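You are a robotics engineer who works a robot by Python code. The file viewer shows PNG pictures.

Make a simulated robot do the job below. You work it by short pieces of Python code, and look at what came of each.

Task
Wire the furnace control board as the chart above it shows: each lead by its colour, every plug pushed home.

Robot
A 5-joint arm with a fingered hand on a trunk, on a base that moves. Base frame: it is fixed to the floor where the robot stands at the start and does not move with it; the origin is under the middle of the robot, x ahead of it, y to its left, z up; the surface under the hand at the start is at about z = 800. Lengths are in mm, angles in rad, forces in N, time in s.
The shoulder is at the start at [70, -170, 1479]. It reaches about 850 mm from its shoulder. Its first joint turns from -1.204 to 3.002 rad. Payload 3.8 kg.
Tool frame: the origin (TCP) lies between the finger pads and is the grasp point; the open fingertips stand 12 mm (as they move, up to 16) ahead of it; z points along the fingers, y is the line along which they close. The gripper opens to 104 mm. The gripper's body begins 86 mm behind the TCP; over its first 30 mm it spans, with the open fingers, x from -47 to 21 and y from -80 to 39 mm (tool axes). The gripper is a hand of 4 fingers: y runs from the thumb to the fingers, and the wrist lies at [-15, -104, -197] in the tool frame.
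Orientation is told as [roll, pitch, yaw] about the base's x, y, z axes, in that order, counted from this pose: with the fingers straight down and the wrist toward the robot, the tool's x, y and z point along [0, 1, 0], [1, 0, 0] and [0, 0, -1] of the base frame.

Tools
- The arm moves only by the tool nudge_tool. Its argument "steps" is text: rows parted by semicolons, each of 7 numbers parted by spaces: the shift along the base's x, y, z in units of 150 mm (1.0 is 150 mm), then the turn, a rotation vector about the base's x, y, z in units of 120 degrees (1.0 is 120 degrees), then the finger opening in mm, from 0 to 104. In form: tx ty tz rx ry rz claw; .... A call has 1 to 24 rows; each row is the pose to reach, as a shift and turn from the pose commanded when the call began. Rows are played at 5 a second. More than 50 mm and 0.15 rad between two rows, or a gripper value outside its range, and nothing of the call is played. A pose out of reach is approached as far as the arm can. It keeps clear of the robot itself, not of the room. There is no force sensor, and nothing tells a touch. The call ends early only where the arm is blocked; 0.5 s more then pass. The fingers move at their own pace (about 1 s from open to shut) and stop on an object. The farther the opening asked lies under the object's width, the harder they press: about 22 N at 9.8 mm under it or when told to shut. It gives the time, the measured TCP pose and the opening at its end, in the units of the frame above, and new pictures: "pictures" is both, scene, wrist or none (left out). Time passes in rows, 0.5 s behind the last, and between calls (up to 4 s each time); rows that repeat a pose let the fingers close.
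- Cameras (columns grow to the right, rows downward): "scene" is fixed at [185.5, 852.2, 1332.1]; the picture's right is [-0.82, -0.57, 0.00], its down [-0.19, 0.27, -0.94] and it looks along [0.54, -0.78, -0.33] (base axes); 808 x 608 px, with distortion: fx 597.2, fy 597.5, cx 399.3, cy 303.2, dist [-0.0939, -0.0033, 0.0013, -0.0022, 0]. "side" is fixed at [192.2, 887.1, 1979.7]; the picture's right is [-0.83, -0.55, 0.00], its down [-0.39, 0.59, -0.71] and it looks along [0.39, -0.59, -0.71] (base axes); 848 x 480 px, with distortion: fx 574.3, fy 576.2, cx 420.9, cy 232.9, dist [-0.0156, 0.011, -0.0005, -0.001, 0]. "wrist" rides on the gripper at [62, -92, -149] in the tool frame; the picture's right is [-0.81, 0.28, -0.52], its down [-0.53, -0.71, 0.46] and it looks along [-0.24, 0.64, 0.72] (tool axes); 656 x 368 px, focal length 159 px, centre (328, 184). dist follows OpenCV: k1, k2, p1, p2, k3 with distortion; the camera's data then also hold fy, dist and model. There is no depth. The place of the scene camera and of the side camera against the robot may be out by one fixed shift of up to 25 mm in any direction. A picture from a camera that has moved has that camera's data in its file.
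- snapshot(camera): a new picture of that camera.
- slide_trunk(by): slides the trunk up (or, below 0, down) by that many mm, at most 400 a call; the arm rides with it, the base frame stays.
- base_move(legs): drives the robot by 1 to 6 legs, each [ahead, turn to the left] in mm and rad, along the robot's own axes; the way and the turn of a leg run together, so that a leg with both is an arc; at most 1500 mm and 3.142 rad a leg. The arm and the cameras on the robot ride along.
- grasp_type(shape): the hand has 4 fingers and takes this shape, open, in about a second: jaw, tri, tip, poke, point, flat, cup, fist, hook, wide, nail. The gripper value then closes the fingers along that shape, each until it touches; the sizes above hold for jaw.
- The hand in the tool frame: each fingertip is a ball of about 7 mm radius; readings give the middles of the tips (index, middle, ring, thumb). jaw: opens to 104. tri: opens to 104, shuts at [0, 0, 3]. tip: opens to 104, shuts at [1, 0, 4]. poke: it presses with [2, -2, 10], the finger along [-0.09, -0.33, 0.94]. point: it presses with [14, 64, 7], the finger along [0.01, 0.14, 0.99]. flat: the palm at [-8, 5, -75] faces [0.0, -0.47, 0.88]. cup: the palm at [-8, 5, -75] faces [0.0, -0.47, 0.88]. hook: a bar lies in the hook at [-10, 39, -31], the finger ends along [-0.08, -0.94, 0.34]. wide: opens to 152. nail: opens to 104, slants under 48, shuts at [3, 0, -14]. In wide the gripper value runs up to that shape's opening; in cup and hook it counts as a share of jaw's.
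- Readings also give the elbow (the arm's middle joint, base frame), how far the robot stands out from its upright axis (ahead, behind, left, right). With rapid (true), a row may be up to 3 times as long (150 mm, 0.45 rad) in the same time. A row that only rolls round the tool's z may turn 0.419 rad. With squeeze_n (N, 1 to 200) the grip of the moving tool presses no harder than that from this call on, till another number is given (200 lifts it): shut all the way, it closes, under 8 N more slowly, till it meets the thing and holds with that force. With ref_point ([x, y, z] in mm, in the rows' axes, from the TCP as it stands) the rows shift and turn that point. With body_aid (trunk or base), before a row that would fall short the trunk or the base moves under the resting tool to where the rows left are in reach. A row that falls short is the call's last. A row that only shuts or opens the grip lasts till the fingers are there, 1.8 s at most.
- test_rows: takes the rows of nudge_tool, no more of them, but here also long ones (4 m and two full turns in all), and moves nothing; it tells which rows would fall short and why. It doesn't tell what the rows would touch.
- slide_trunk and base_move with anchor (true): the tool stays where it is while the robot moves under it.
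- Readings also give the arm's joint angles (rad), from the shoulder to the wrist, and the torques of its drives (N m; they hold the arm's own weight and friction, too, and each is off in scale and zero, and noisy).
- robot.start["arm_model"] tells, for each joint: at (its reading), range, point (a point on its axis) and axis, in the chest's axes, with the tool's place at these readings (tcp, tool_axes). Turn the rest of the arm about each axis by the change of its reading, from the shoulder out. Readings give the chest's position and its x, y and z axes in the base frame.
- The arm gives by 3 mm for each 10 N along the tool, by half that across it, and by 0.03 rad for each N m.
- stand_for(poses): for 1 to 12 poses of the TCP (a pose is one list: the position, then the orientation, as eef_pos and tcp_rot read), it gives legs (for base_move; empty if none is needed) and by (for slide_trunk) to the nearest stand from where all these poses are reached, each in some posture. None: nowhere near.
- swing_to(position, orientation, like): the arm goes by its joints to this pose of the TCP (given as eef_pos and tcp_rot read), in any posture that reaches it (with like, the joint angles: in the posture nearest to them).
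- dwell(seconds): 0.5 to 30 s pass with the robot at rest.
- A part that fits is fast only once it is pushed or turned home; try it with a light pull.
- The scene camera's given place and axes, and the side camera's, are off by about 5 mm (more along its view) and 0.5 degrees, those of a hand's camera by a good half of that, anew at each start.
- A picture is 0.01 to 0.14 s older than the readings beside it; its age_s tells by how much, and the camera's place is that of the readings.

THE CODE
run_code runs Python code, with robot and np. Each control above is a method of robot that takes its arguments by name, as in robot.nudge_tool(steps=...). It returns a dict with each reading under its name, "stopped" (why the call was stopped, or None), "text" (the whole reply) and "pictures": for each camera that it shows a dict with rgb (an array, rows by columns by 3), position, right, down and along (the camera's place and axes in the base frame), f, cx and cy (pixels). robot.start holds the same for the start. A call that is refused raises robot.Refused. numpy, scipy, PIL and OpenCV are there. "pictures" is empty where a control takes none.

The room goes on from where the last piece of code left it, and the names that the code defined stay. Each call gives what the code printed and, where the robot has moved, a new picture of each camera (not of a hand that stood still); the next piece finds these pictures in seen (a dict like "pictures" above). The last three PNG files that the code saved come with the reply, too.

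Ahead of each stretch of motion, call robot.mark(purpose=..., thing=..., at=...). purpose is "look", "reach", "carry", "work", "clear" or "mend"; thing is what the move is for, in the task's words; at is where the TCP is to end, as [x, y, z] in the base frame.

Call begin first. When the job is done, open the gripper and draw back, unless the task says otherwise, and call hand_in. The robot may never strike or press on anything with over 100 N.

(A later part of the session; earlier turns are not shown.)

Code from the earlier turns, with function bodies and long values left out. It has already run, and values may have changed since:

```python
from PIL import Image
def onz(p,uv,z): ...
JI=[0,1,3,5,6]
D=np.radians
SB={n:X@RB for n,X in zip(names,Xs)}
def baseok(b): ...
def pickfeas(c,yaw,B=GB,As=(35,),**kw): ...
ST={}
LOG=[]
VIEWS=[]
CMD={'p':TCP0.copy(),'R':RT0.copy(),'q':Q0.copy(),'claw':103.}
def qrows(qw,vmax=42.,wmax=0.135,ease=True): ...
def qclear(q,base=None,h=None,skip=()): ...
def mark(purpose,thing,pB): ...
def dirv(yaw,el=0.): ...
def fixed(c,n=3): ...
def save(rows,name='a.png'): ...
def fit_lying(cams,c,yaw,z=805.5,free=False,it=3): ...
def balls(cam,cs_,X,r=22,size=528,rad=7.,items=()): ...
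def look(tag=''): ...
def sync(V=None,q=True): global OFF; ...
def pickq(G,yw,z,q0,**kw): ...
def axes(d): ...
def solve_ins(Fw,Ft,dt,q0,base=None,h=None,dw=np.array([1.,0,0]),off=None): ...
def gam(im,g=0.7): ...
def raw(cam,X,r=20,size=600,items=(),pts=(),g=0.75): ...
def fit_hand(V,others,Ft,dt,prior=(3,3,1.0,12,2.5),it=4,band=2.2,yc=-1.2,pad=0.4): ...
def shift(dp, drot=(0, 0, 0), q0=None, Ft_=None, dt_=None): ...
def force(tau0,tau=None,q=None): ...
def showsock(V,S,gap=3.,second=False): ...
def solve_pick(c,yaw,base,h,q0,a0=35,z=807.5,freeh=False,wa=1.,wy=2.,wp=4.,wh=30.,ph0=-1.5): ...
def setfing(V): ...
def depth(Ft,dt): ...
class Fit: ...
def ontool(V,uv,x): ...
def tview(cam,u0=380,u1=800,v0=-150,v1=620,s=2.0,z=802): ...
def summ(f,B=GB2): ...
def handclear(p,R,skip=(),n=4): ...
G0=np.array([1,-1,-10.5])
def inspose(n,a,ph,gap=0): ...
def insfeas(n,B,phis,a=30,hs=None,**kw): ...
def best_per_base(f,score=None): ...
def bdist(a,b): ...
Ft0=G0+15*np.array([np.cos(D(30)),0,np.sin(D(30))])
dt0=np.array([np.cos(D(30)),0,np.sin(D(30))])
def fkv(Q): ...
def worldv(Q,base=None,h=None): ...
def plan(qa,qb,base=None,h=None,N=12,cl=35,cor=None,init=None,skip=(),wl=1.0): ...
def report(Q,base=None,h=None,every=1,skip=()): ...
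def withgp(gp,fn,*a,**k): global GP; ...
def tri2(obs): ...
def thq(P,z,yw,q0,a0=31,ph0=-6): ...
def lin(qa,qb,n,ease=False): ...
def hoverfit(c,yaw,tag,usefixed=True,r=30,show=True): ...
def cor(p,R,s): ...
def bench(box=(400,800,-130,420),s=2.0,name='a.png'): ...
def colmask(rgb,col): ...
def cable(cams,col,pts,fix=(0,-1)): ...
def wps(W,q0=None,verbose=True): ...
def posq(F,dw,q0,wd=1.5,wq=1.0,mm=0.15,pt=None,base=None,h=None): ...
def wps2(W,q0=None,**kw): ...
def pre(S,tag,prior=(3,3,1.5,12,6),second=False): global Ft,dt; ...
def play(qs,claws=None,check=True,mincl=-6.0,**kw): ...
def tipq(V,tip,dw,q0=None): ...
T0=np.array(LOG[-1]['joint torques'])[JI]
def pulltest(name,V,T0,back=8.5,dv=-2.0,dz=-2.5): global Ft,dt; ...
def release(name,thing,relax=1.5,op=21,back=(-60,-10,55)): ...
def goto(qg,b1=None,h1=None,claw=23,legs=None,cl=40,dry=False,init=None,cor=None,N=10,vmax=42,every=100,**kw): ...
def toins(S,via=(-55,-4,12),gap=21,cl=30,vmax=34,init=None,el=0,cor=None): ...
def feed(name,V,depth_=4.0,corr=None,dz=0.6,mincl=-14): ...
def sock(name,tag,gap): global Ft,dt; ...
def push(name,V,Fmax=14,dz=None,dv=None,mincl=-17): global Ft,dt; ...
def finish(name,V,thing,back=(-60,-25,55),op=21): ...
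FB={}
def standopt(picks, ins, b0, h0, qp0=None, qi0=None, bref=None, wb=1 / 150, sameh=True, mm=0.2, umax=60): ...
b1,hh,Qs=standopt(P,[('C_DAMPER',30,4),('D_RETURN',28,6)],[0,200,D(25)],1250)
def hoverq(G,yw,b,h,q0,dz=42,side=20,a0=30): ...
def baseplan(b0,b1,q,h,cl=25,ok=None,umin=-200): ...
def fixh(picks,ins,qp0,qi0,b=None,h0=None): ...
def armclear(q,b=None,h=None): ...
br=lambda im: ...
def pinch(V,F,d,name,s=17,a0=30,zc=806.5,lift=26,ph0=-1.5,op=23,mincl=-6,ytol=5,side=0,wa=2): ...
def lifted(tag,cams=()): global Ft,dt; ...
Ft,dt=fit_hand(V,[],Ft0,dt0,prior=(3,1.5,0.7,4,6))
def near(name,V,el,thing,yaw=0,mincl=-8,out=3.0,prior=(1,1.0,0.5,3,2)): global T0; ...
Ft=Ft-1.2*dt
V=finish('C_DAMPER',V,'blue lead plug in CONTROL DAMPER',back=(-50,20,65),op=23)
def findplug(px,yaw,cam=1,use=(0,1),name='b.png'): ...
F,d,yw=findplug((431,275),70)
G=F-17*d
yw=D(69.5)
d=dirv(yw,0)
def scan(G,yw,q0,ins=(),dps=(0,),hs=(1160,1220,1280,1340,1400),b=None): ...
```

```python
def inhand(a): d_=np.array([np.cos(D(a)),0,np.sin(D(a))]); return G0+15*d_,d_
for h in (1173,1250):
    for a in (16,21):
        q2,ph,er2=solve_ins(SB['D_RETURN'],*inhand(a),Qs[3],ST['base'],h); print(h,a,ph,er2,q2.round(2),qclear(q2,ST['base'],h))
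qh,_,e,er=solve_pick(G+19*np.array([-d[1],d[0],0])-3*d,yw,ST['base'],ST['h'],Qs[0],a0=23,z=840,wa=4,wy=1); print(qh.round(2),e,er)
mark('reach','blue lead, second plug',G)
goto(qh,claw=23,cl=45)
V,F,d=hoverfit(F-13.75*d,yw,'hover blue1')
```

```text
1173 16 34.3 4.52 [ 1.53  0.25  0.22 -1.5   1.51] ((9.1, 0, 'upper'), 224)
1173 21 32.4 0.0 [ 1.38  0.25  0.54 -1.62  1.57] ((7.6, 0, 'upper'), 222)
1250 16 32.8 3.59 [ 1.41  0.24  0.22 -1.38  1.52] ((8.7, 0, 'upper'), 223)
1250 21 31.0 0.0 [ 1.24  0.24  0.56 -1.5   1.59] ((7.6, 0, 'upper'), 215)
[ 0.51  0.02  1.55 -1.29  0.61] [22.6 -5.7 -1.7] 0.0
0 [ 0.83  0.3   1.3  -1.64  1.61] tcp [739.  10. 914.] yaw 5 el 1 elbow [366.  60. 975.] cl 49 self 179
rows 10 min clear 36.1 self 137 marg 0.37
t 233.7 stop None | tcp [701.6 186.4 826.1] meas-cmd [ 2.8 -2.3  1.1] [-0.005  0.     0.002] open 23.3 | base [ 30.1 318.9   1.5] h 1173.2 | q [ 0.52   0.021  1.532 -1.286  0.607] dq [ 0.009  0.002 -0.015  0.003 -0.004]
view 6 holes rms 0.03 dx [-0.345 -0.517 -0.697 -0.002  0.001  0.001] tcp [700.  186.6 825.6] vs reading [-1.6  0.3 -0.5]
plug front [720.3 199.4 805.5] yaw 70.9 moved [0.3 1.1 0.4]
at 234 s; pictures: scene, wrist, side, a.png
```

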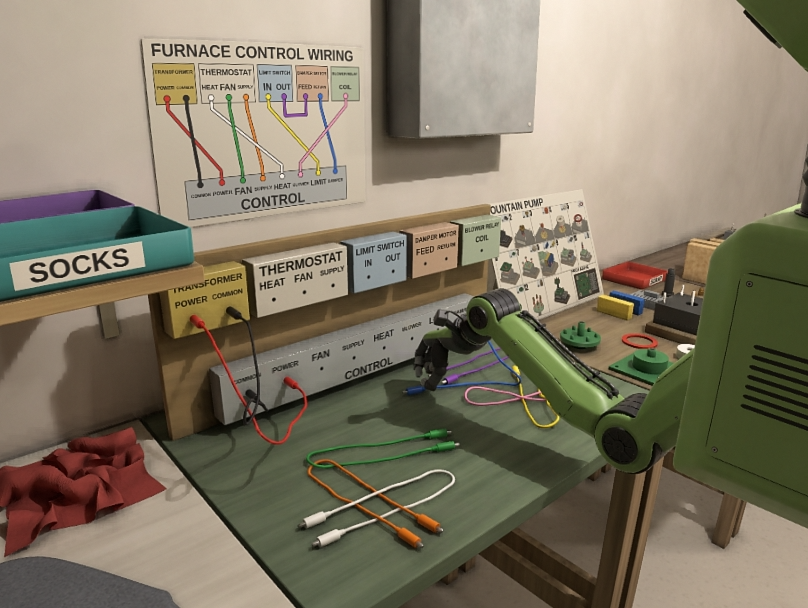

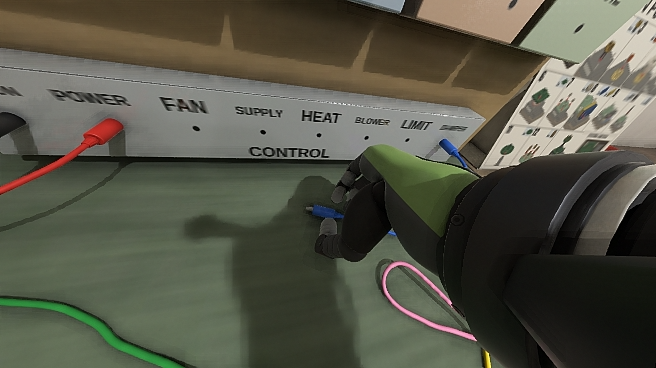

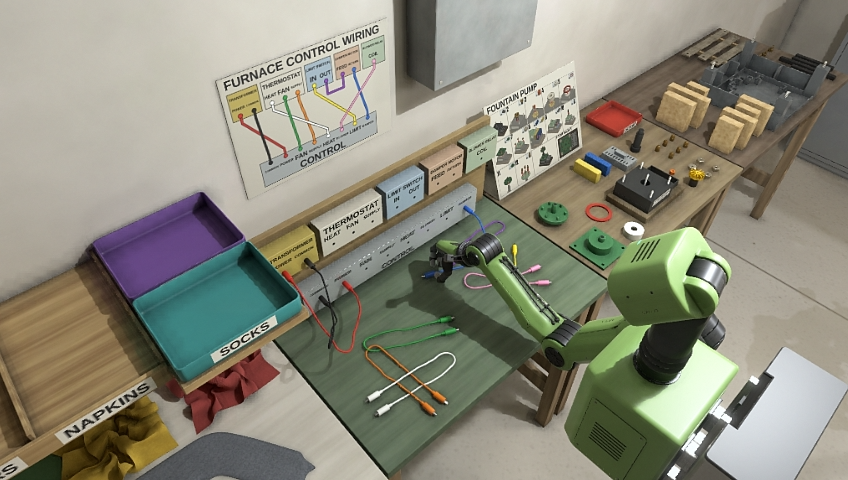

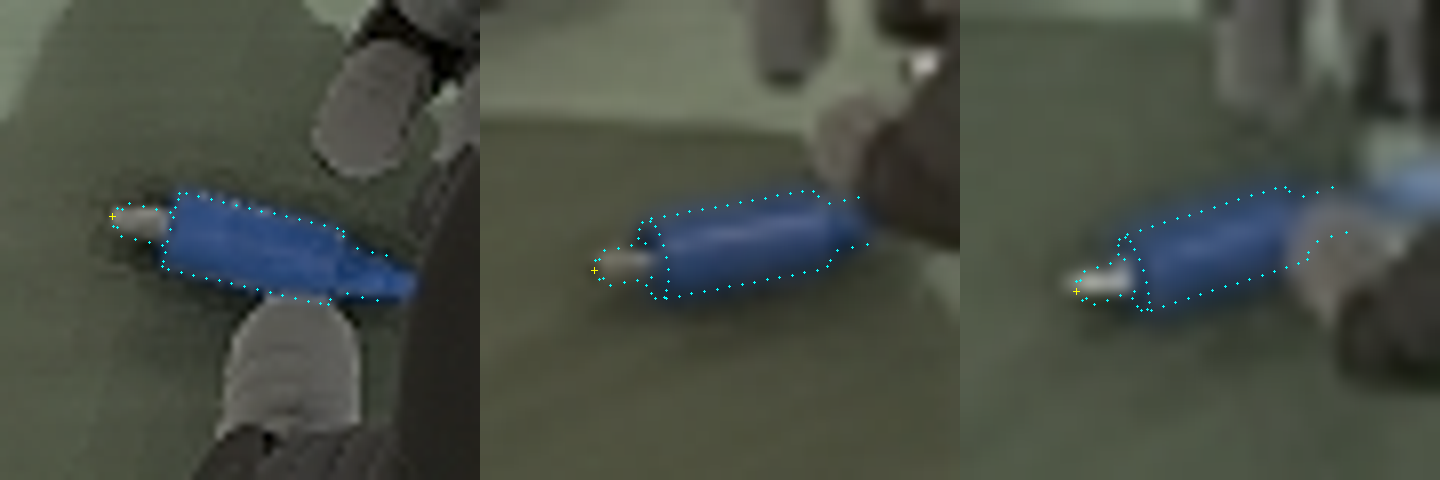

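```python
def pinch(V,F,d,name,s=17,a0=30,zc=806.5,lift=26,ph0=-1.5,op=23,mincl=-6,ytol=5,side=0,wa=2,dyaw=0):
    sync(V); yw=np.arctan2(d[1],d[0])+D(dyaw); G=F-s*d+side*np.array([-d[1],d[0],0])
    qb,e,er=pickq(G,yw,zc,CMD['q'],a0=a0,ph0=ph0,wa=wa,wy=1.5); qm,*_=pickq(G,yw+D(e[1]),zc+17,qb,a0=e[0],ph0=ph0); print('pick',qb.round(2),e,er,qclear(qb)); assert er<0.3 and abs(e[1])<ytol and abs(e[0]-a0)<3 and e[0]<32.5 and abs(e[2]-ph0)<2.5
    mark('reach',name,G); r1=list(qrows([CMD['q'],qm],vmax=14,wmax=0.08,ease=False))
    play(r1+lin(qm,qb,3)+[qb],op if abs(CMD['claw']-op)>=3 else None,mincl=mincl); zt=(ST['p']+ST['tips'][[0,3]]@ST['R'].T)[:,2]+(V['tp']-V['p'])[2]; print('tips z',zt.round(1))
    assert zt.max()<811.5 and zt.mean()<810.3
    play([qb]*(4 if op>25 else 3 if op>20 else 2),0,squeeze_n=5,mincl=mincl); print('tips',ST['tips'][[0,3]].tolist())
    ql,e2,er=pickq(G,yw+D(e[1]),zc+lift,qb,a0=e[0],ph0=e[2],wa=2,wy=1,wp=1)
    mark('carry',name,G+[0,0,lift]); play(lin(qb,ql,int(np.ceil(lift/8))),squeeze_n=5,mincl=mincl)
    global AP; AP=e[0]; return G
def lifted(tag,cams=()):
    global Ft,dt
    V=look(tag); setfing(V); fs=[fixed('scene'),fixed('side')]
    Ft,dt=fit_hand(V,[fs[i] for i in cams],*inhand(AP),prior=(3,1.5,0.7,3,6)); print(depth(Ft,dt))
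    br=lambda im:np.clip((im/255.)**0.7*255,0,255).astype(np.uint8); T=V['tp']+V['tips'][[0,3]]@V['tR'].T; it=[(V['tp']+V['tR']@Ft,V['tR']@dt)]
    save([[br(balls(c,T,T.mean(0),r=r_,size=480,items=it)) for c,r_ in zip([V['cam']]+fs,(24,16,12))]]); return V
pinch(V,F,d,'blue lead, second plug',op=27,side=-5.5,dyaw=-2.3,a0=23.5,wa=4,ytol=7)
V=lifted('lifted blue1',(0,))
```

```text
pick [ 0.55  0.02  1.35 -1.13  0.62] [22.8 -5.3 -1.9] 0.0 ((1.9, 5, 'table'), 138)
t 235.6 stop None | tcp [723.7 186.  793.9] meas-cmd [-0.6  1.   2.6] [0.003 0.004 0.001] open 27.4 | base [ 29.8 319.    1.5] h 1173.3 | q [ 0.553  0.023  1.354 -1.14   0.62 ] dq [ 0.001 -0.001  0.005 -0.012  0.003]
tips z [807.6 808. ]
t 237.5 stop None | tcp [723.4 186.1 793.8] meas-cmd [-1.   0.9  2.6] [0.003 0.002 0.001] open 7.9 | base [ 29.7 319.2   1.5] h 1173.2 | q [ 0.553  0.023  1.356 -1.14   0.618] dq [ 0.001 -0.001  0.007 -0.012  0.001]
tips [[3.4, 9.7, -14.0], [2.4, -14.3, -14.8]]
t 238.8 stop None | tcp [724.1 185.2 817.3] meas-cmd [-0.8  0.5  0.4] [ 0.     0.003 -0.001] open 7.8 | base [ 30.1 318.9   1.5] h 1173.2 | q [ 0.574  0.023  1.405 -1.21   0.618] dq [ 0.001 -0.002  0.001 -0.005  0.   ]
view 5 holes rms 0.02 dx [ 0.34  -0.457  0.128  0.001 -0.     0.   ] tcp [722.8 185.4 817.5] vs reading [-1.4  0.2  0.2]
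in hand: moved [-1.2 -2.2 -0.5  4.2 -3.5] sd [0.2 0.8 0.5 2.7 1.8] | s=-15 pt [  0.7  -1.5 -13. ] tilt 27.0 skew -3.4
pinch at s=-13.9, plug axis 1.7 mm beyond the tips
at 239 s; pictures: scene, wrist, side, a.png
```

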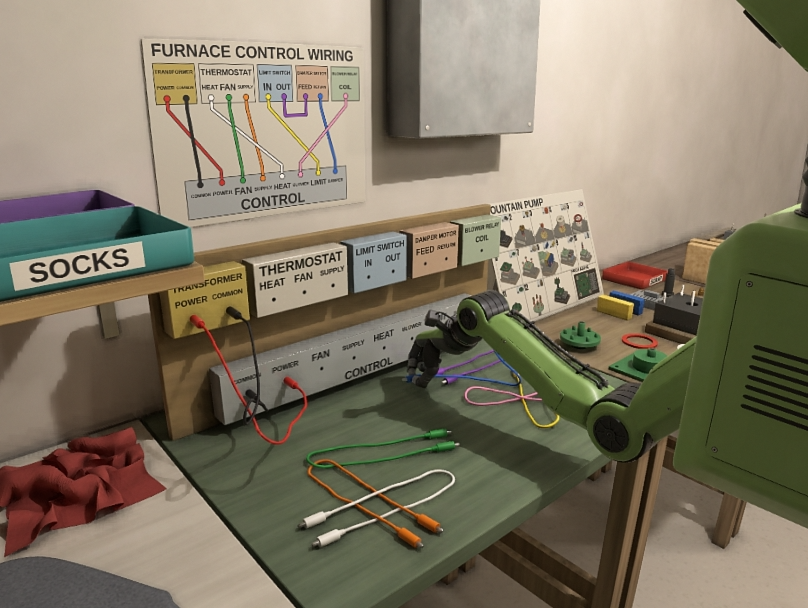

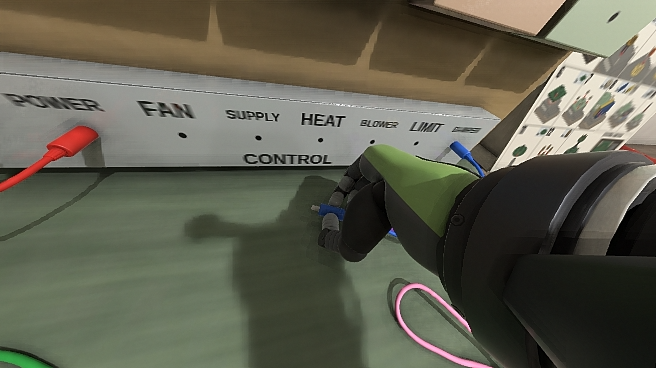

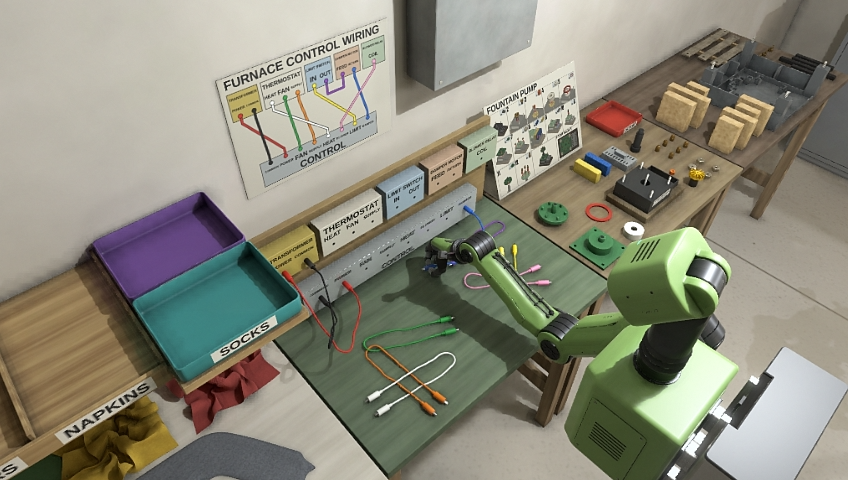

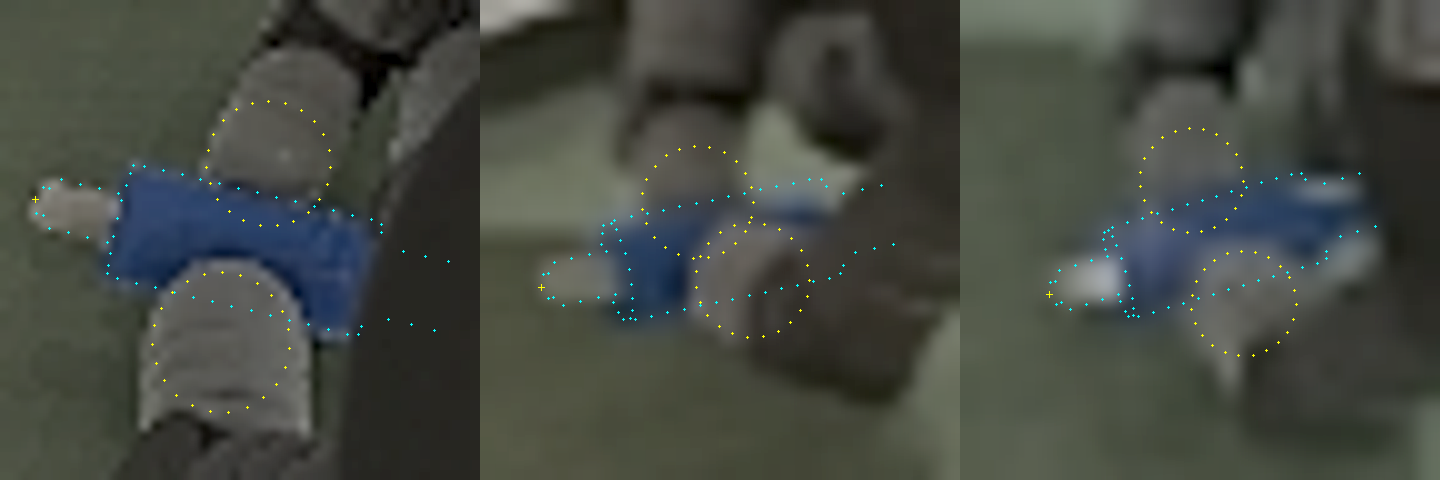

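```python
Ft,dt=inhand(23.5); dt=dt+[0,-0.04,0]; dt/=np.linalg.norm(dt); Ft=Ft+[-1,-0.7,-1]; sync(V)
S=SB['D_RETURN']; mark('carry','blue lead, second plug: to DAMPER MOTOR RETURN',S-[35,0,10])
qd=Qs[3].copy()
toins(S,via=(-50,12,-5),el=1,cl=35)
V=pre(S,'pre D_RETURN',prior=(2,1.5,0.7,7,4)); print(list(V['obs']))
```

```text
ins [ 1.22  0.25  0.88 -1.77  1.64] phi 31.1 0.0 ((27.5, 0, 'upper'), 214)
0 [ 0.6   0.04  1.4  -1.26  0.68] tcp [726. 177. 824.] yaw 60 el -7 elbow [321. 144. 910.] cl 35 self 141
rows 13 min clear 27.5 self 141 marg 0.12
t 241.8 stop None | tcp [ 773.2   28.5 1006.5] meas-cmd [ 0.6 -0.9  3.5] [ 0.001 -0.006 -0.002] open 5.9 | base [ 30.  318.8   1.5] h 1173.2 | q [ 1.225  0.251  0.874 -1.765  1.642] dq [ 0.005  0.    -0.003  0.001  0.   ]
view 3 holes rms 0.20 dx [-0.457 -2.296  0.326  0.     0.     0.002] tcp [ 772.9   27.  1005.4] vs reading [-0.4 -1.5 -1.1]
in hand: moved [ 1.2  1.2 -0.2 -1.7 -0.1] sd [0.2 0.3 0.2 1.5 1.1] | s=-15 pt [  0.7  -1.3 -10. ] tilt 21.8 skew -2.4
pinch at s=-14.4, plug axis 4.5 mm beyond the tips
pin tip - hole [-8.15 -1.52  1.85] dir [ 0.999 -0.016  0.049] tips [[3.2, 9.1, -13.0], [2.4, -14.3, -14.8]] torque [14.92  1.61  4.53  0.58  0.04]
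['L_OUT', 'D_FEED', 'D_RETURN']
at 242 s; pictures: scene, wrist, side, a.png
```

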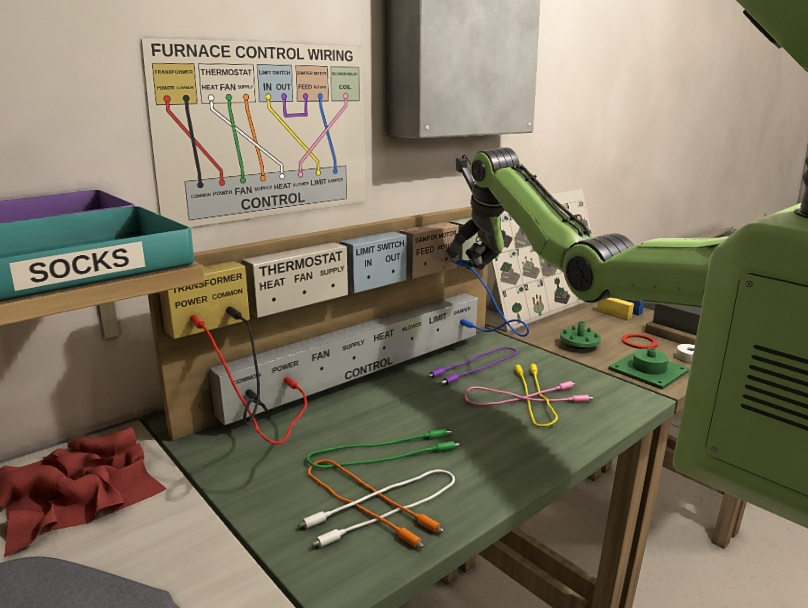

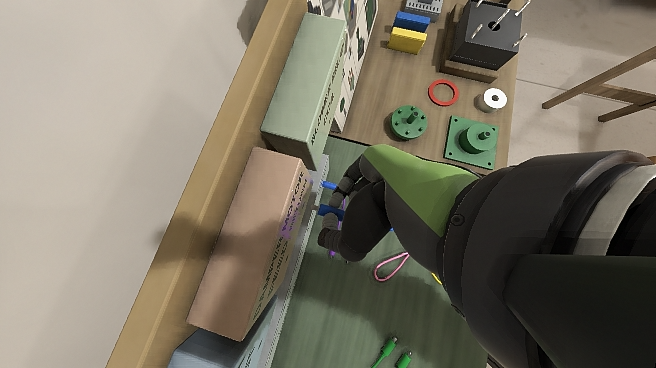

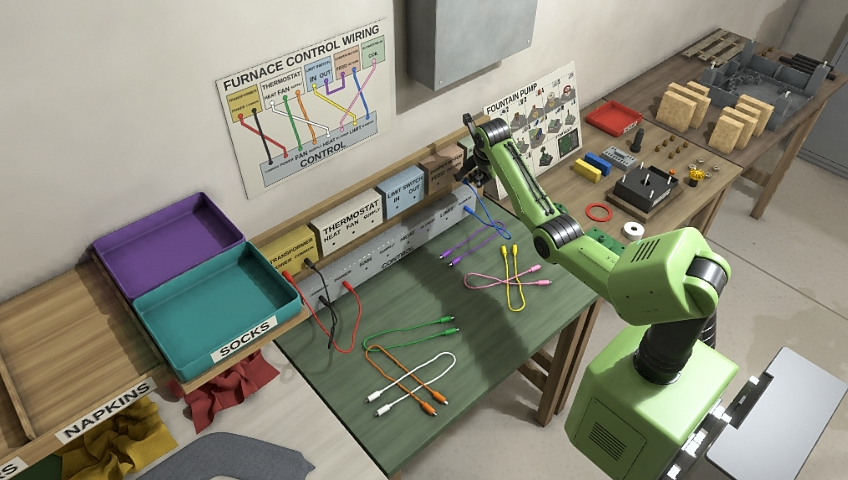

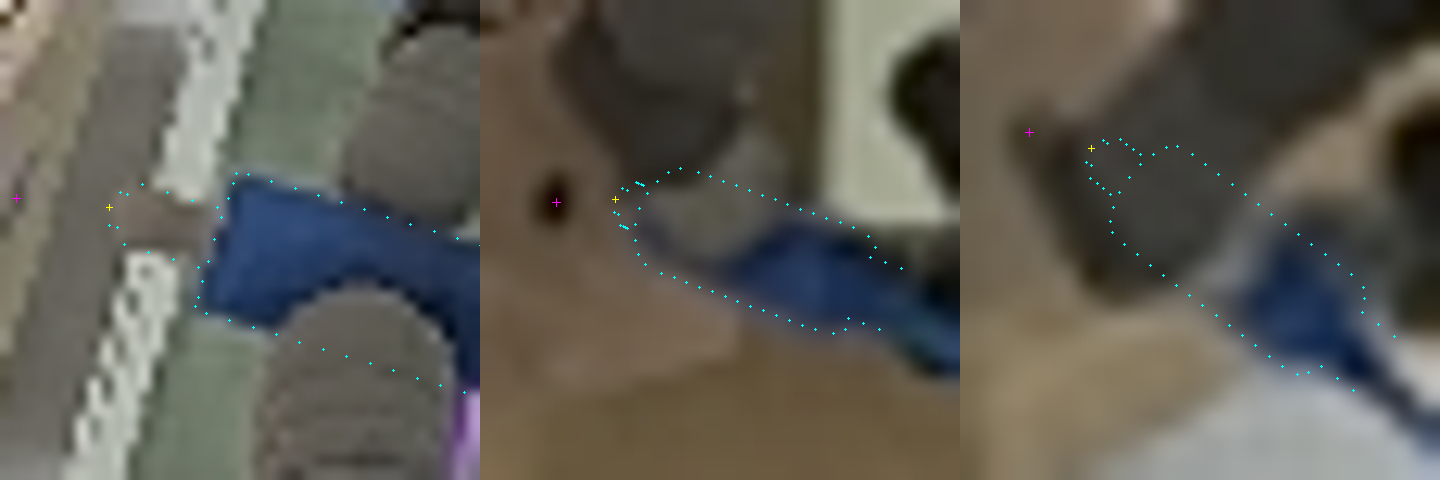

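```python
def feed(name,V,depth_=4.0,corr=None,dz=0.6,mincl=-14,thing=None):
    global T0
    S=SB[name]; tip=V['tp']+V['tR']@(Ft+10*dt); e=S-tip if corr is None else np.array(corr,float); dwz=(V['tR']@dt)[2]; lift=max(0,dwz-0.04)*14
    if thing: mark('work',thing,S-[13,0,9]); T0=np.array(LOG[-1]['joint torques'])[JI]
    us=[min(0.4*e[0],1.0)] if e[0]<4.5 else [0.45*e[0],e[0]-1.5]
    qs=[shift(np.array([u_,e[1],e[2]])) for u_ in us]+[shift(np.array([e[0]+1.5,e[1],e[2]])),shift(np.array([e[0]+depth_+1.2,e[1],e[2]+dz+lift]))]
    play(qs,mincl=mincl); return sock(name,'feed',10-depth_)
V=feed('D_RETURN',V,thing='blue lead, second plug into DAMPER MOTOR RETURN')
if V['gap']<8.0 and V['f'][0]<9: V=push('D_RETURN',V,Fmax=12.5)
```

```text
t 243.4 stop None | tcp [ 785.7   28.7 1004.6] meas-cmd [ 1.1 -1.7  1. ] [-0.001  0.002  0.002] open 6.3 | base [ 28.7 318.3   1.5] h 1174.6 | q [ 1.292  0.244  0.723 -1.684  1.641] dq [ 0.009  0.    -0.011  0.004 -0.002]
view 0 holes rms 0.00 dx [0. 0. 0. 0. 0. 0.] tcp [ 784.    29.8 1004.6] vs reading [-1.7  1.1  0. ]
gap 7.9 yaw -0.1 pitch -0.0 [0.9 0. ] sd [0.2 0.6 0.9]
camera to face 19 in tool [  0.   -0.9 -10.7] [ 0.91 -0.03  0.41]
force [3.3 0.4 1.5] [[3.2, 9.1, -13.0], [3.3, -13.3, -14.5]]
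push [12.9  0.6  2.6]
t 244.8 stop None | tcp [ 792.8   30.1 1005.5] meas-cmd [-3.5 -0.6 -1.4] [-0.002  0.003 -0.004] open 5.2 | base [ 27.2 317.8   1.5] h 1173.7 | q [ 1.365  0.241  0.564 -1.604  1.646] dq [-0.014  0.002  0.028 -0.017  0.004]
view 0 holes rms 0.00 dx [0. 0. 0. 0. 0. 0.] tcp [ 792.6   31.5 1005.1] vs reading [-0.2  1.4 -0.4]
gap 1.2 yaw -5.2 pitch -2.2 [-0.1 -0. ] sd [0.3 1.  1.2]
camera to face 10 in tool [ -1.4  -0.1 -12.2] [0.92 0.06 0.4 ]
force [13.6  3.4  2.8] [[3.2, 9.1, -13.0], [2.3, -11.8, -15.5]]
at 245 s; pictures: scene, wrist, side, a.png
```

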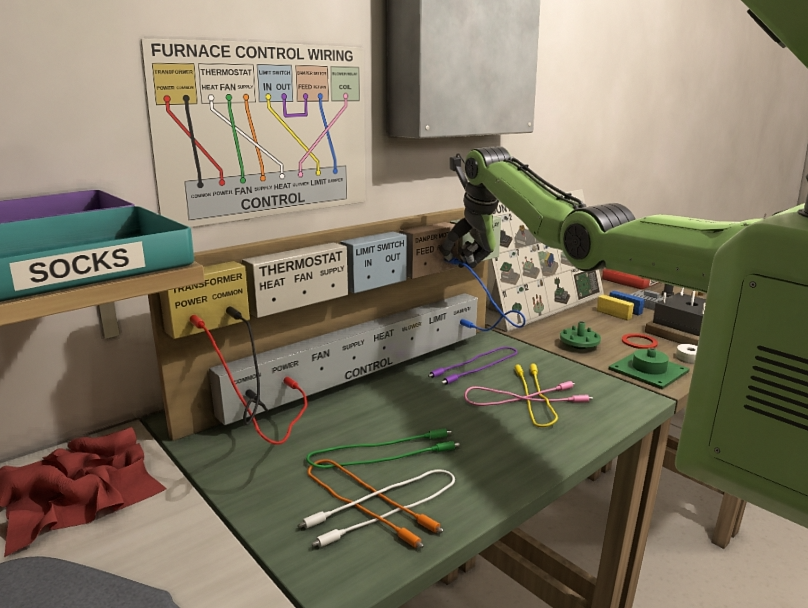

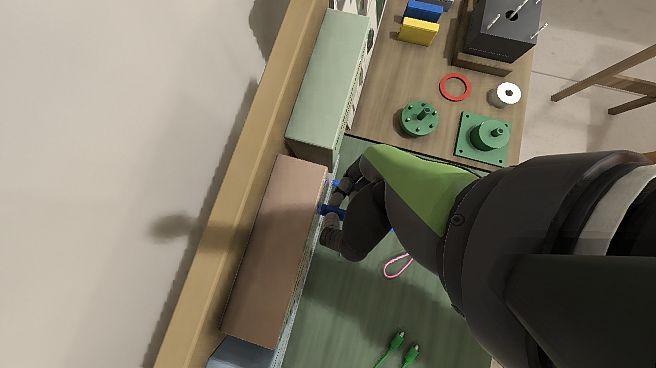

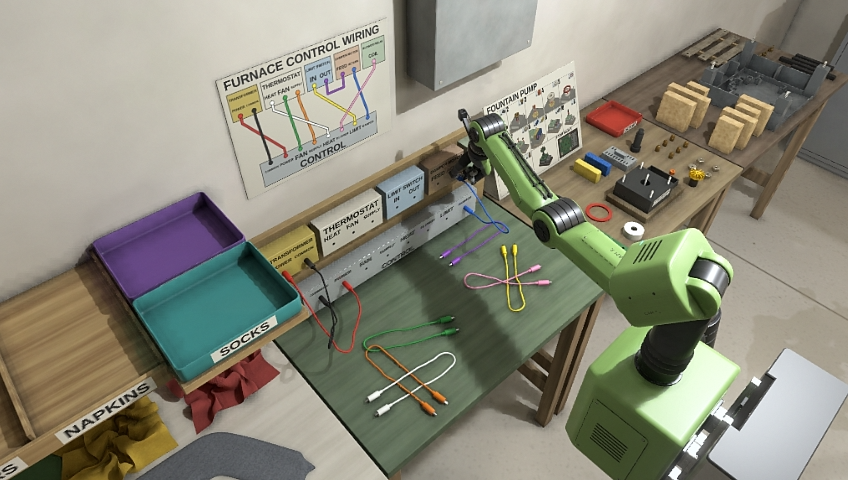

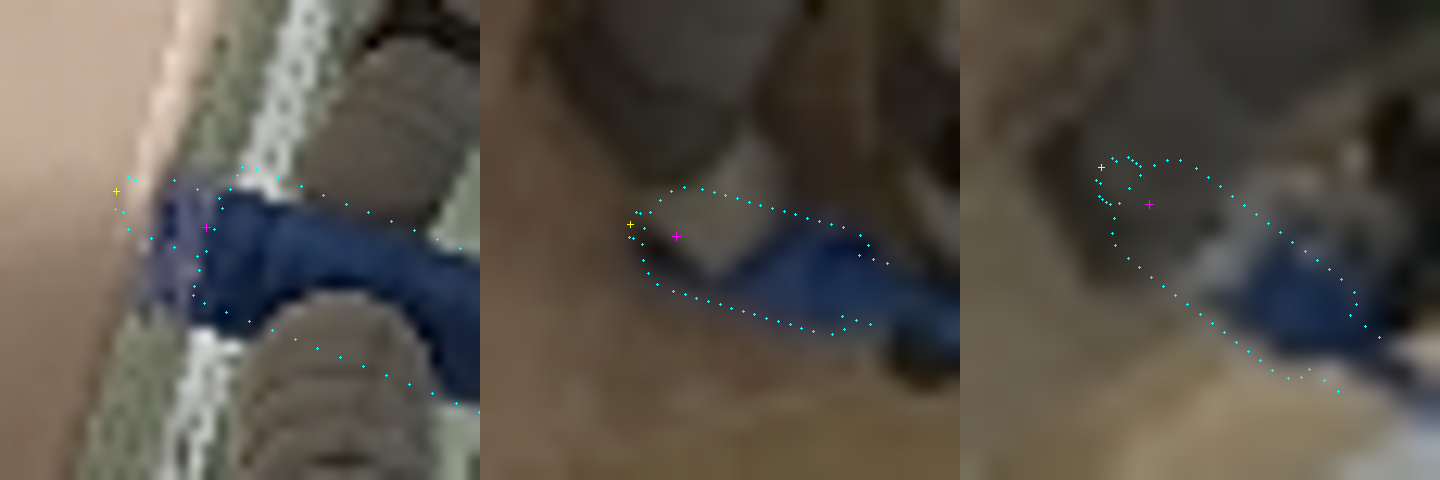

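```python
def more(name,V,du=2.2):
    global Ft,dt
    Ft,dt=V['tR'].T@(SB[name]-V['tp']),V['tR'].T@np.array([1.,0,0]); p0=V['tp'][0]
    play([shift(np.array([du,0,0.15*du]))],mincl=-18,squeeze_n=200); V=sock(name,'more',0.3); print('hand advanced %.1f'%(V['tp'][0]-p0)); return V
def finish(name,V,thing,back=(-60,-25,55),op=23):
    mark('work',thing+': light pull',ST['p']-[2,0,0])
    V2,f,gap=pulltest(name,V,T0,back=V['f'][0]*0.48+3.0,dv=-0.08*V['f'][0]-0.15*(V['f'][1]-3),dz=-0.16*V['f'][0])
    if gap<1.8 and f[0]<-1.5: return release(name,thing,back=back,op=op)
    print('NOT RELEASED'); return V2
V=more('D_RETURN',V)
V=finish('D_RETURN',V,'blue lead plug in DAMPER MOTOR RETURN',back=(-65,25,45))
```

```text
t 245.2 stop None | tcp [ 795.2   30.  1006.2] meas-cmd [-1.8 -0.8 -1.5] [ 0.001  0.007 -0.009] open 5.1 | base [ 25.6 318.1   1.5] h 1173.5 | q [ 1.391  0.239  0.504 -1.576  1.649] dq [-0.01   0.     0.016 -0.014  0.008]
view 0 holes rms 0.00 dx [0. 0. 0. 0. 0. 0.] tcp [ 794.4   32.  1005. ] vs reading [-0.8  2.  -1.2]
gap 0.9 yaw -4.8 pitch -3.5 [-0.6 -0.2] sd [0.3 1.1 1.6]
camera to face 8 in tool [ -2.3   0.7 -13.5] [0.91 0.07 0.42]
force [19.8  4.7  2. ] [[3.2, 9.1, -13.0], [1.3, -12.4, -16.0]]
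hand advanced 1.8
t 246.2 stop None | tcp [ 792.    31.1 1003.9] meas-cmd [2.5 2.1 1.5] [-0.003 -0.011  0.   ] open 5.1 | base [ 30.8 317.1   1.6] h 1174.6 | q [ 1.302  0.244  0.698 -1.66   1.644] dq [ 0.004 -0.    -0.001  0.008  0.002]
view 0 holes rms 0.00 dx [0. 0. 0. 0. 0. 0.] tcp [ 790.3   30.9 1003.7] vs reading [-1.7 -0.2 -0.2]
gap -1.9 yaw 4.4 pitch 8.5 [ 2.5 -0. ] sd [0.2 0.7 1.2]
pull force [-7.1  0.7 -0.1]
t 249.5 stop None | tcp [ 725.6   50.4 1042.1] meas-cmd [-0.3 -2.  -1.6] [-0.004 -0.002 -0.002] open 23.4 | base [ 30.1 318.6   1.5] h 1174.2 | q [ 0.927  0.262  1.573 -1.855  1.6  ] dq [-0.001  0.004 -0.003  0.007 -0.002]
view 7 holes rms 0.08 dx [-0.238 -1.947 -0.193  0.002  0.     0.002] tcp [ 725.6   49.3 1042.1] vs reading [ 0.1 -1.1  0. ]
gap 0.6 yaw -2.3 pitch 2.7 [0.1 0.1] sd [0.2 0.4 0.7]
camera to face 131 in tool [32.4 43.9 47. ] [0.82 0.21 0.54]
at 249 s; pictures: scene, wrist, side, a.png
```

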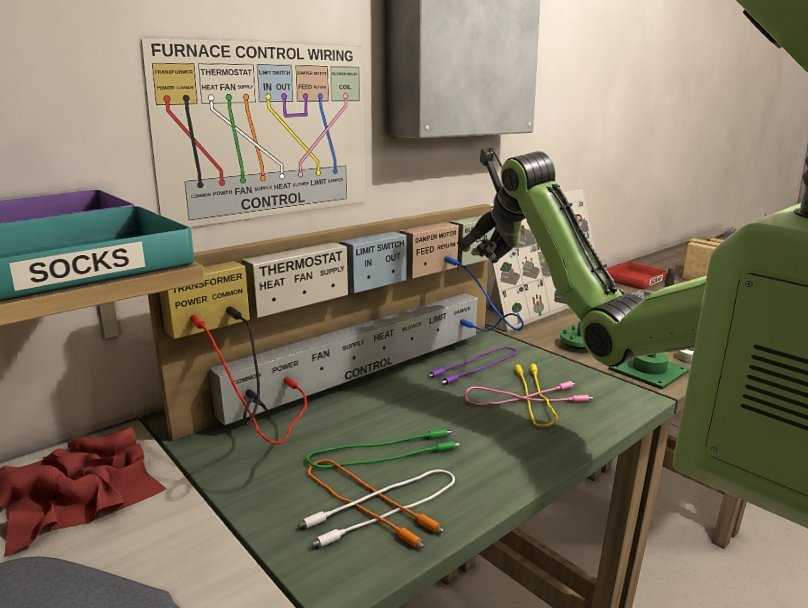

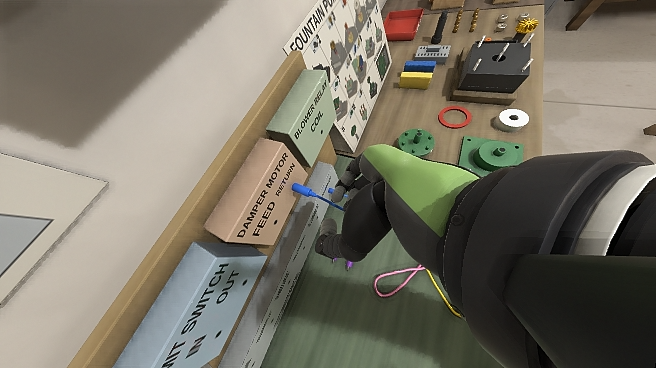

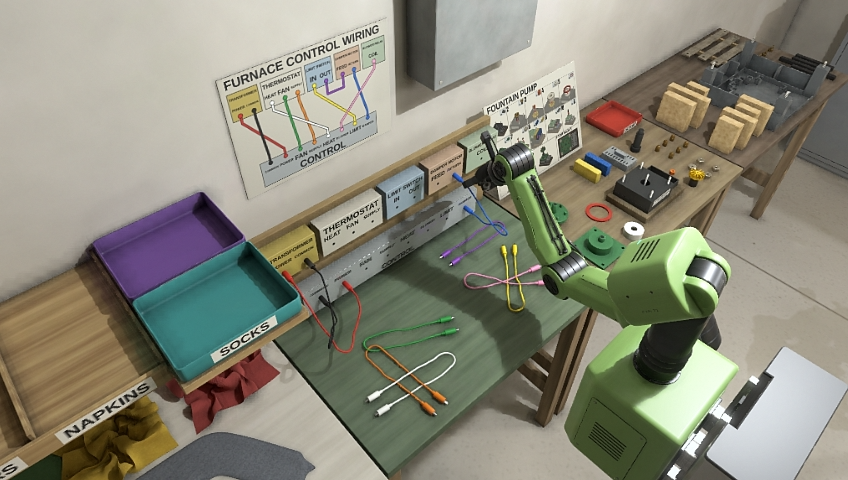

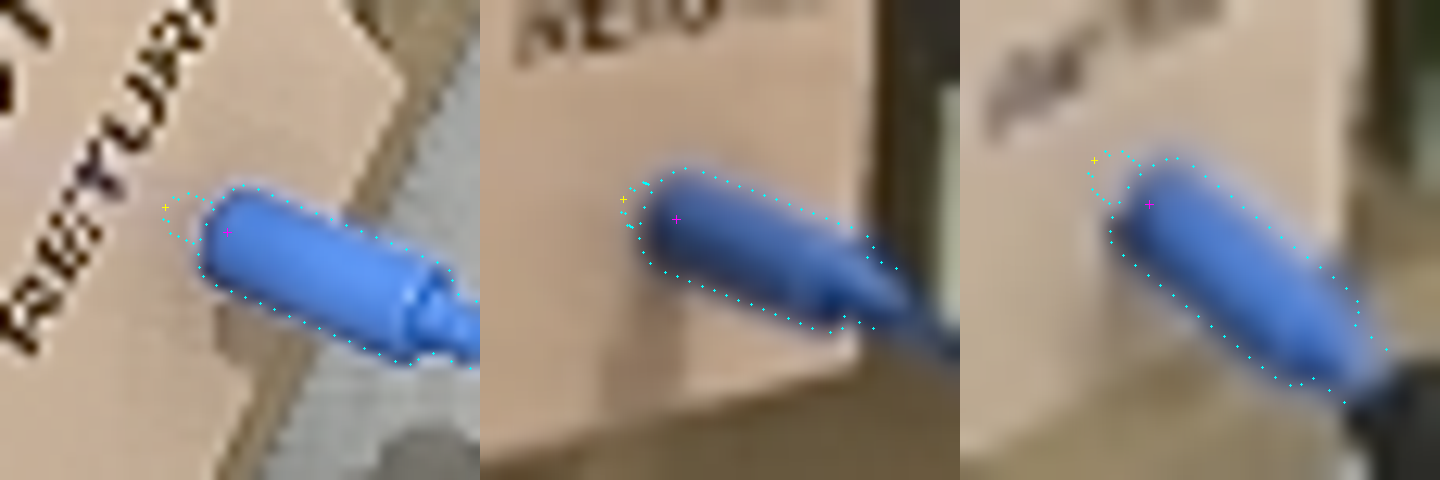

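```python
vv={v['tag']:v for v in VIEWS}
def zoom(tag,box=(306,196,342,226),sc=10,g=0.6):
    im=Image.fromarray(gam(vv[tag]['cam']['rgb'],g)).crop(box); return np.array(im.resize((im.size[0]*sc,im.size[1]*sc),Image.BICUBIC))
save([[zoom(t) for t in('feed D_RETURN','push D_RETURN','more D_RETURN','pull D_RETURN')],[zoom(t) for t in('feed T_COMMON','push T_COMMON','pull T_COMMON','pull C_DAMPER')]])
```

```text
at 249 s; pictures: a.png
```

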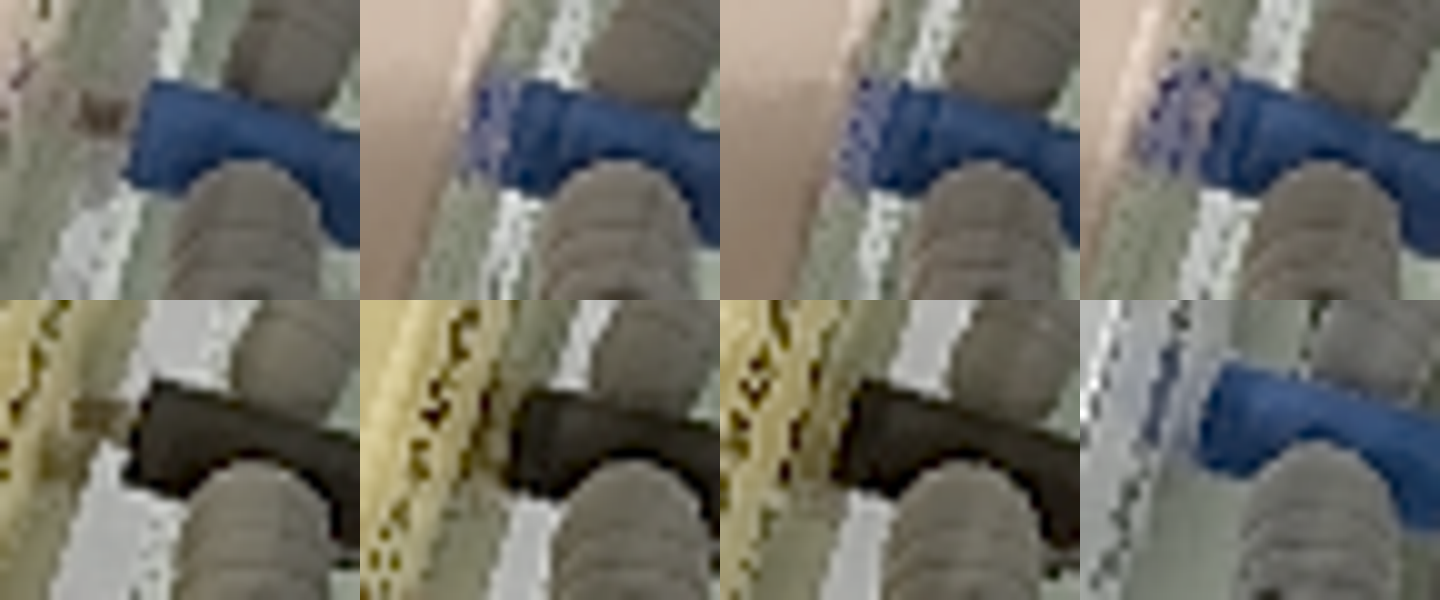

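```python
def finish(name,V,thing,back=(-60,-25,55),op=23):
    mark('work',thing+': light pull',ST['p']-[2,0,0])
    V2,f,gap=pulltest(name,V,T0,back=V['f'][0]*0.36+4.0,dv=-0.08*V['f'][0]-0.15*(V['f'][1]-3),dz=-0.16*V['f'][0])
    if gap<1.8 and f[0]<-1.5: return release(name,thing,back=back,op=op)
    print('NOT RELEASED'); return V2
fs=[fixed('scene',8),fixed('side',8)]
Image.fromarray(gam(tview(fs[0],390,700,210,580,3.6),0.8)).save('a.png')
for n,c,y in (('green1',(578,257),-120),('green2',(544,272),-120),('white1',(530,527),85),('white2',(489,532),85),('orange1',(425,455),-175),('orange2',(428,418),-175),('purple1',(744,99),91),('purple2',(704,100),91),('yellow1',onz(fs[1],(504,250),806)[0],-45),('yellow2',onz(fs[1],(515,249),806)[0],-45),('pink1',onz(fs[1],(535,268),806)[0],-100),('pink2',onz(fs[1],(545,283),806)[0],-125)):
    cams=fs[:1] if n=='pink2' else fs
    F,d=fit_lying(cams,np.array([c[0],c[1],805.5]),D(y)); F,d=fit_lying(cams,F-13.75*d,np.arctan2(d[1],d[0])); FB[n]=(F,d); print(n,(F-13.75*d)[:2].round(1),np.degrees(np.arctan2(d[1],d[0])).round())
```

```text
green1 [577.3 258.5] -118.0
green2 [543.1 274.6] -113.0
white1 [529.2 527.9] 85.0
white2 [488.6 533.1] 85.0
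orange1 [424.  454.1] -176.0
orange2 [428.3 417.3] -173.0
purple1 [743.3  99.1] 89.0
purple2 [704.9 100.3] 91.0
yellow1 [643.3 -32.2] -38.0
yellow2 [625.6 -57.9] -47.0
pink1 [540.6 -45.2] -102.0
pink2 [491.5 -23.1] -128.0
at 249 s; pictures: a.png
```

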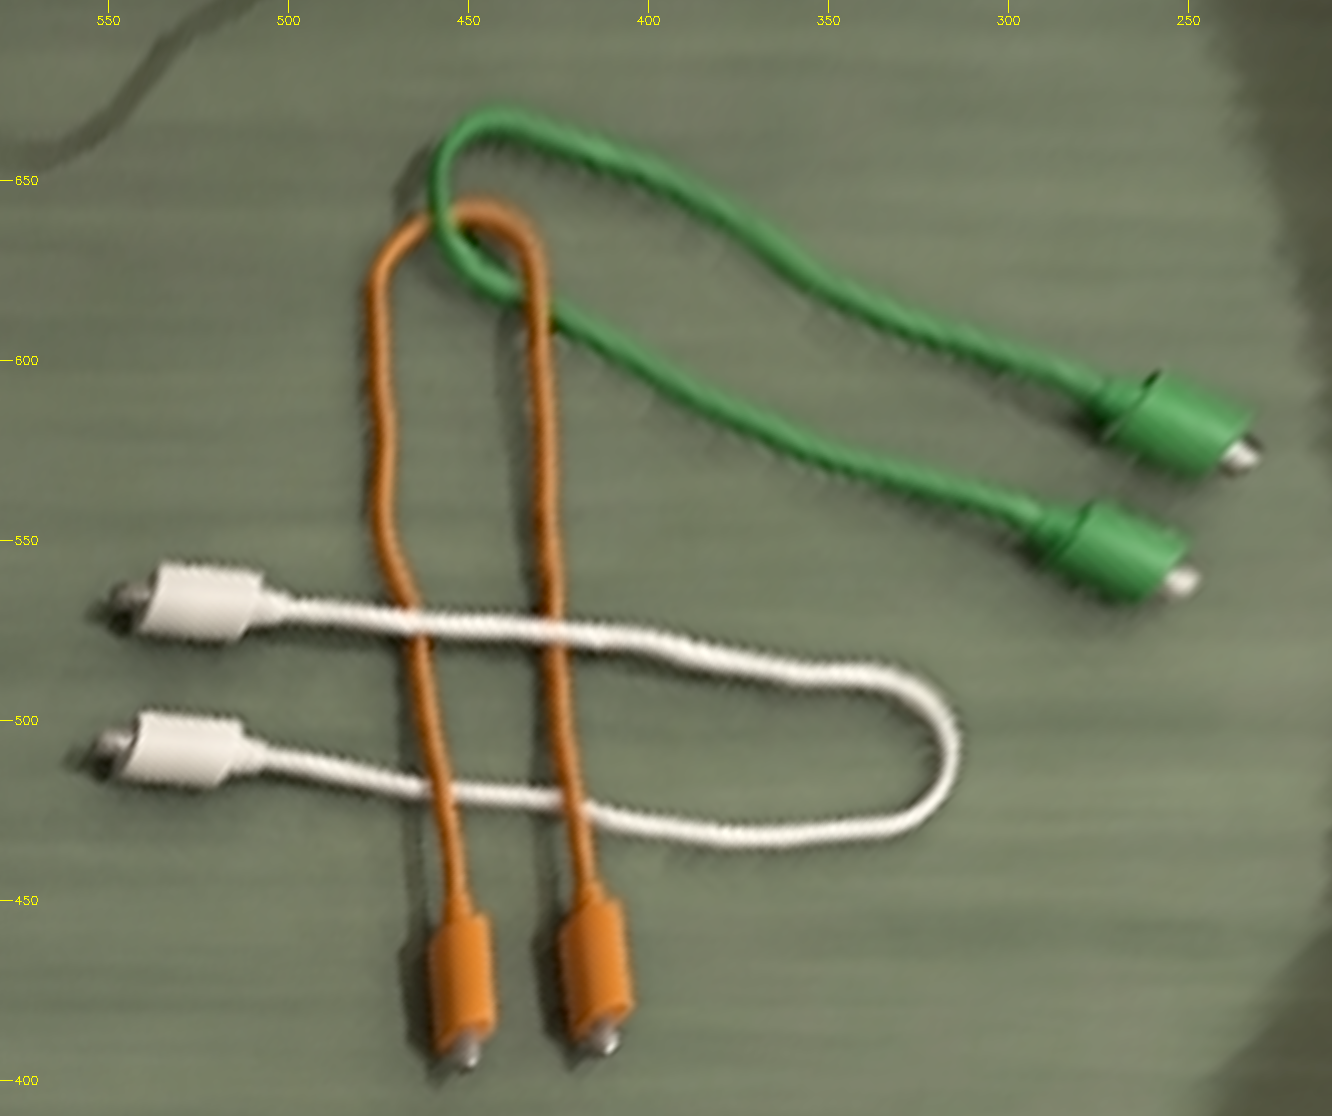

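```python
g=np.array(np.meshgrid(np.arange(-150,201,25.),np.arange(-450,1001,25.),D(np.arange(-100,181,5.)),indexing='ij')).reshape(3,-1).T
GB4=g[baseok(g)]; print(len(GB4))
def gy(n): F,d=FB[n]; return F-17*d,np.arctan2(d[1],d[0])
FE={}
for n in ('green1','orange2'):
    FE[n]=pickfeas(*gy(n),GB4,As=(30,),cl=-3); print(n,len(FE[n])); summ(FE[n],GB4)
```

```text
34583
green1 6
down psi 0.0 n 1 u 175.0 175.0 v 325.0 325.0 h 1350.0 1350.0 best [175. 325.] 1350.0 [ 0.69 -0.17  0.4  -1.9  -2.22]
down psi 15.0 n 1 u 200.0 200.0 v 300.0 300.0 h 1380.0 1380.0 best [200. 300.] 1380.0 [ 0.58 -0.14  0.49 -1.88 -2.18]
up psi 60.0 n 3 u 75.0 100.0 v 50.0 100.0 h 1020.0 1065.0 best [75. 50.] 1020.0 [-0.99  2.39  1.28  1.48  1.3 ]
up psi 75.0 n 1 u 50.0 50.0 v 25.0 25.0 h 1020.0 1020.0 best [50. 25.] 1020.0 [-1.04  2.31  1.11  1.58  1.29]
orange2 1227
down psi 75.0 n 1 u 100.0 100.0 v 225.0 225.0 h 1215.0 1215.0 best [100. 225.] 1215.0 [-1.04  1.55  2.04  0.17  1.53]
down psi 90.0 n 41 u -150.0 125.0 v 75.0 300.0 h 1185.0 1290.0 best [-125.  125.] 1185.0 [-0.9   1.5   1.05  1.    1.74]
down psi 105.0 n 178 u -150.0 150.0 v -100.0 350.0 h 1125.0 1365.0 best [ -50. -100.] 1155.0 [-0.81  1.49  0.89  0.94  2.  ]
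down psi 120.0 n 316 u -125.0 125.0 v -200.0 450.0 h 1125.0 1440.0 best [   0. -100.] 1260.0 [-0.76  1.14  0.68  0.95  1.84]
down psi 135.0 n 44 u -25.0 75.0 v -200.0 200.0 h 1185.0 1440.0 best [  50. -100.] 1320.0 [-0.7   0.94  0.51  0.98  1.76]
up psi 0.0 n 7 u 0.0 50.0 v 675.0 750.0 h 1020.0 1080.0 best [ 25. 700.] 1050.0 [-0.98  2.45  1.51  1.28  1.26]
up psi 15.0 n 76 u -75.0 50.0 v 525.0 700.0 h 1020.0 1125.0 best [-25. 575.] 1035.0 [-0.84  2.3   1.64  1.15  1.48]
up psi 30.0 n 120 u -150.0 100.0 v 375.0 650.0 h 1020.0 1155.0 best [-25. 425.] 1050.0 [-0.77  2.2   1.83  0.86  1.67]
up psi 45.0 n 127 u -150.0 125.0 v 275.0 525.0 h 1020.0 1170.0 best [  0. 275.] 1035.0 [-0.66  2.13  1.97  0.62  1.9 ]
up psi 60.0 n 127 u -150.0 150.0 v 150.0 400.0 h 1020.0 1200.0 best [ 25. 150.] 1050.0 [-0.66  2.05  1.96  0.46  2.02]
up psi 75.0 n 91 u -150.0 150.0 v 0.0 275.0 h 1020.0 1200.0 best [ 0. 50.] 1020.0 [-0.61  2.03  1.73  0.58  2.16]
up psi 90.0 n 42 u -150.0 75.0 v -125.0 100.0 h 1020.0 1170.0 best [ 50. -25.] 1050.0 [-0.65  1.96  1.74  0.43  2.21]
up psi 105.0 n 21 u -125.0 50.0 v -225.0 -50.0 h 1020.0 1125.0 best [  50. -150.] 1050.0 [-0.68  1.87  1.37  0.6   2.29]
up psi 135.0 n 2 u -50.0 -50.0 v 75.0 100.0 h 1245.0 1245.0 best [-50.  75.] 1245.0 [ 2.52  2.4   0.46 -1.84 -1.53]
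up psi 150.0 n 34 u -25.0 50.0 v -250.0 50.0 h 1020.0 1320.0 best [  50. -175.] 1155.0 [ 2.54  2.17  0.51 -1.71 -1.13]
at 249 s; pictures: none, as the robot has not moved
```

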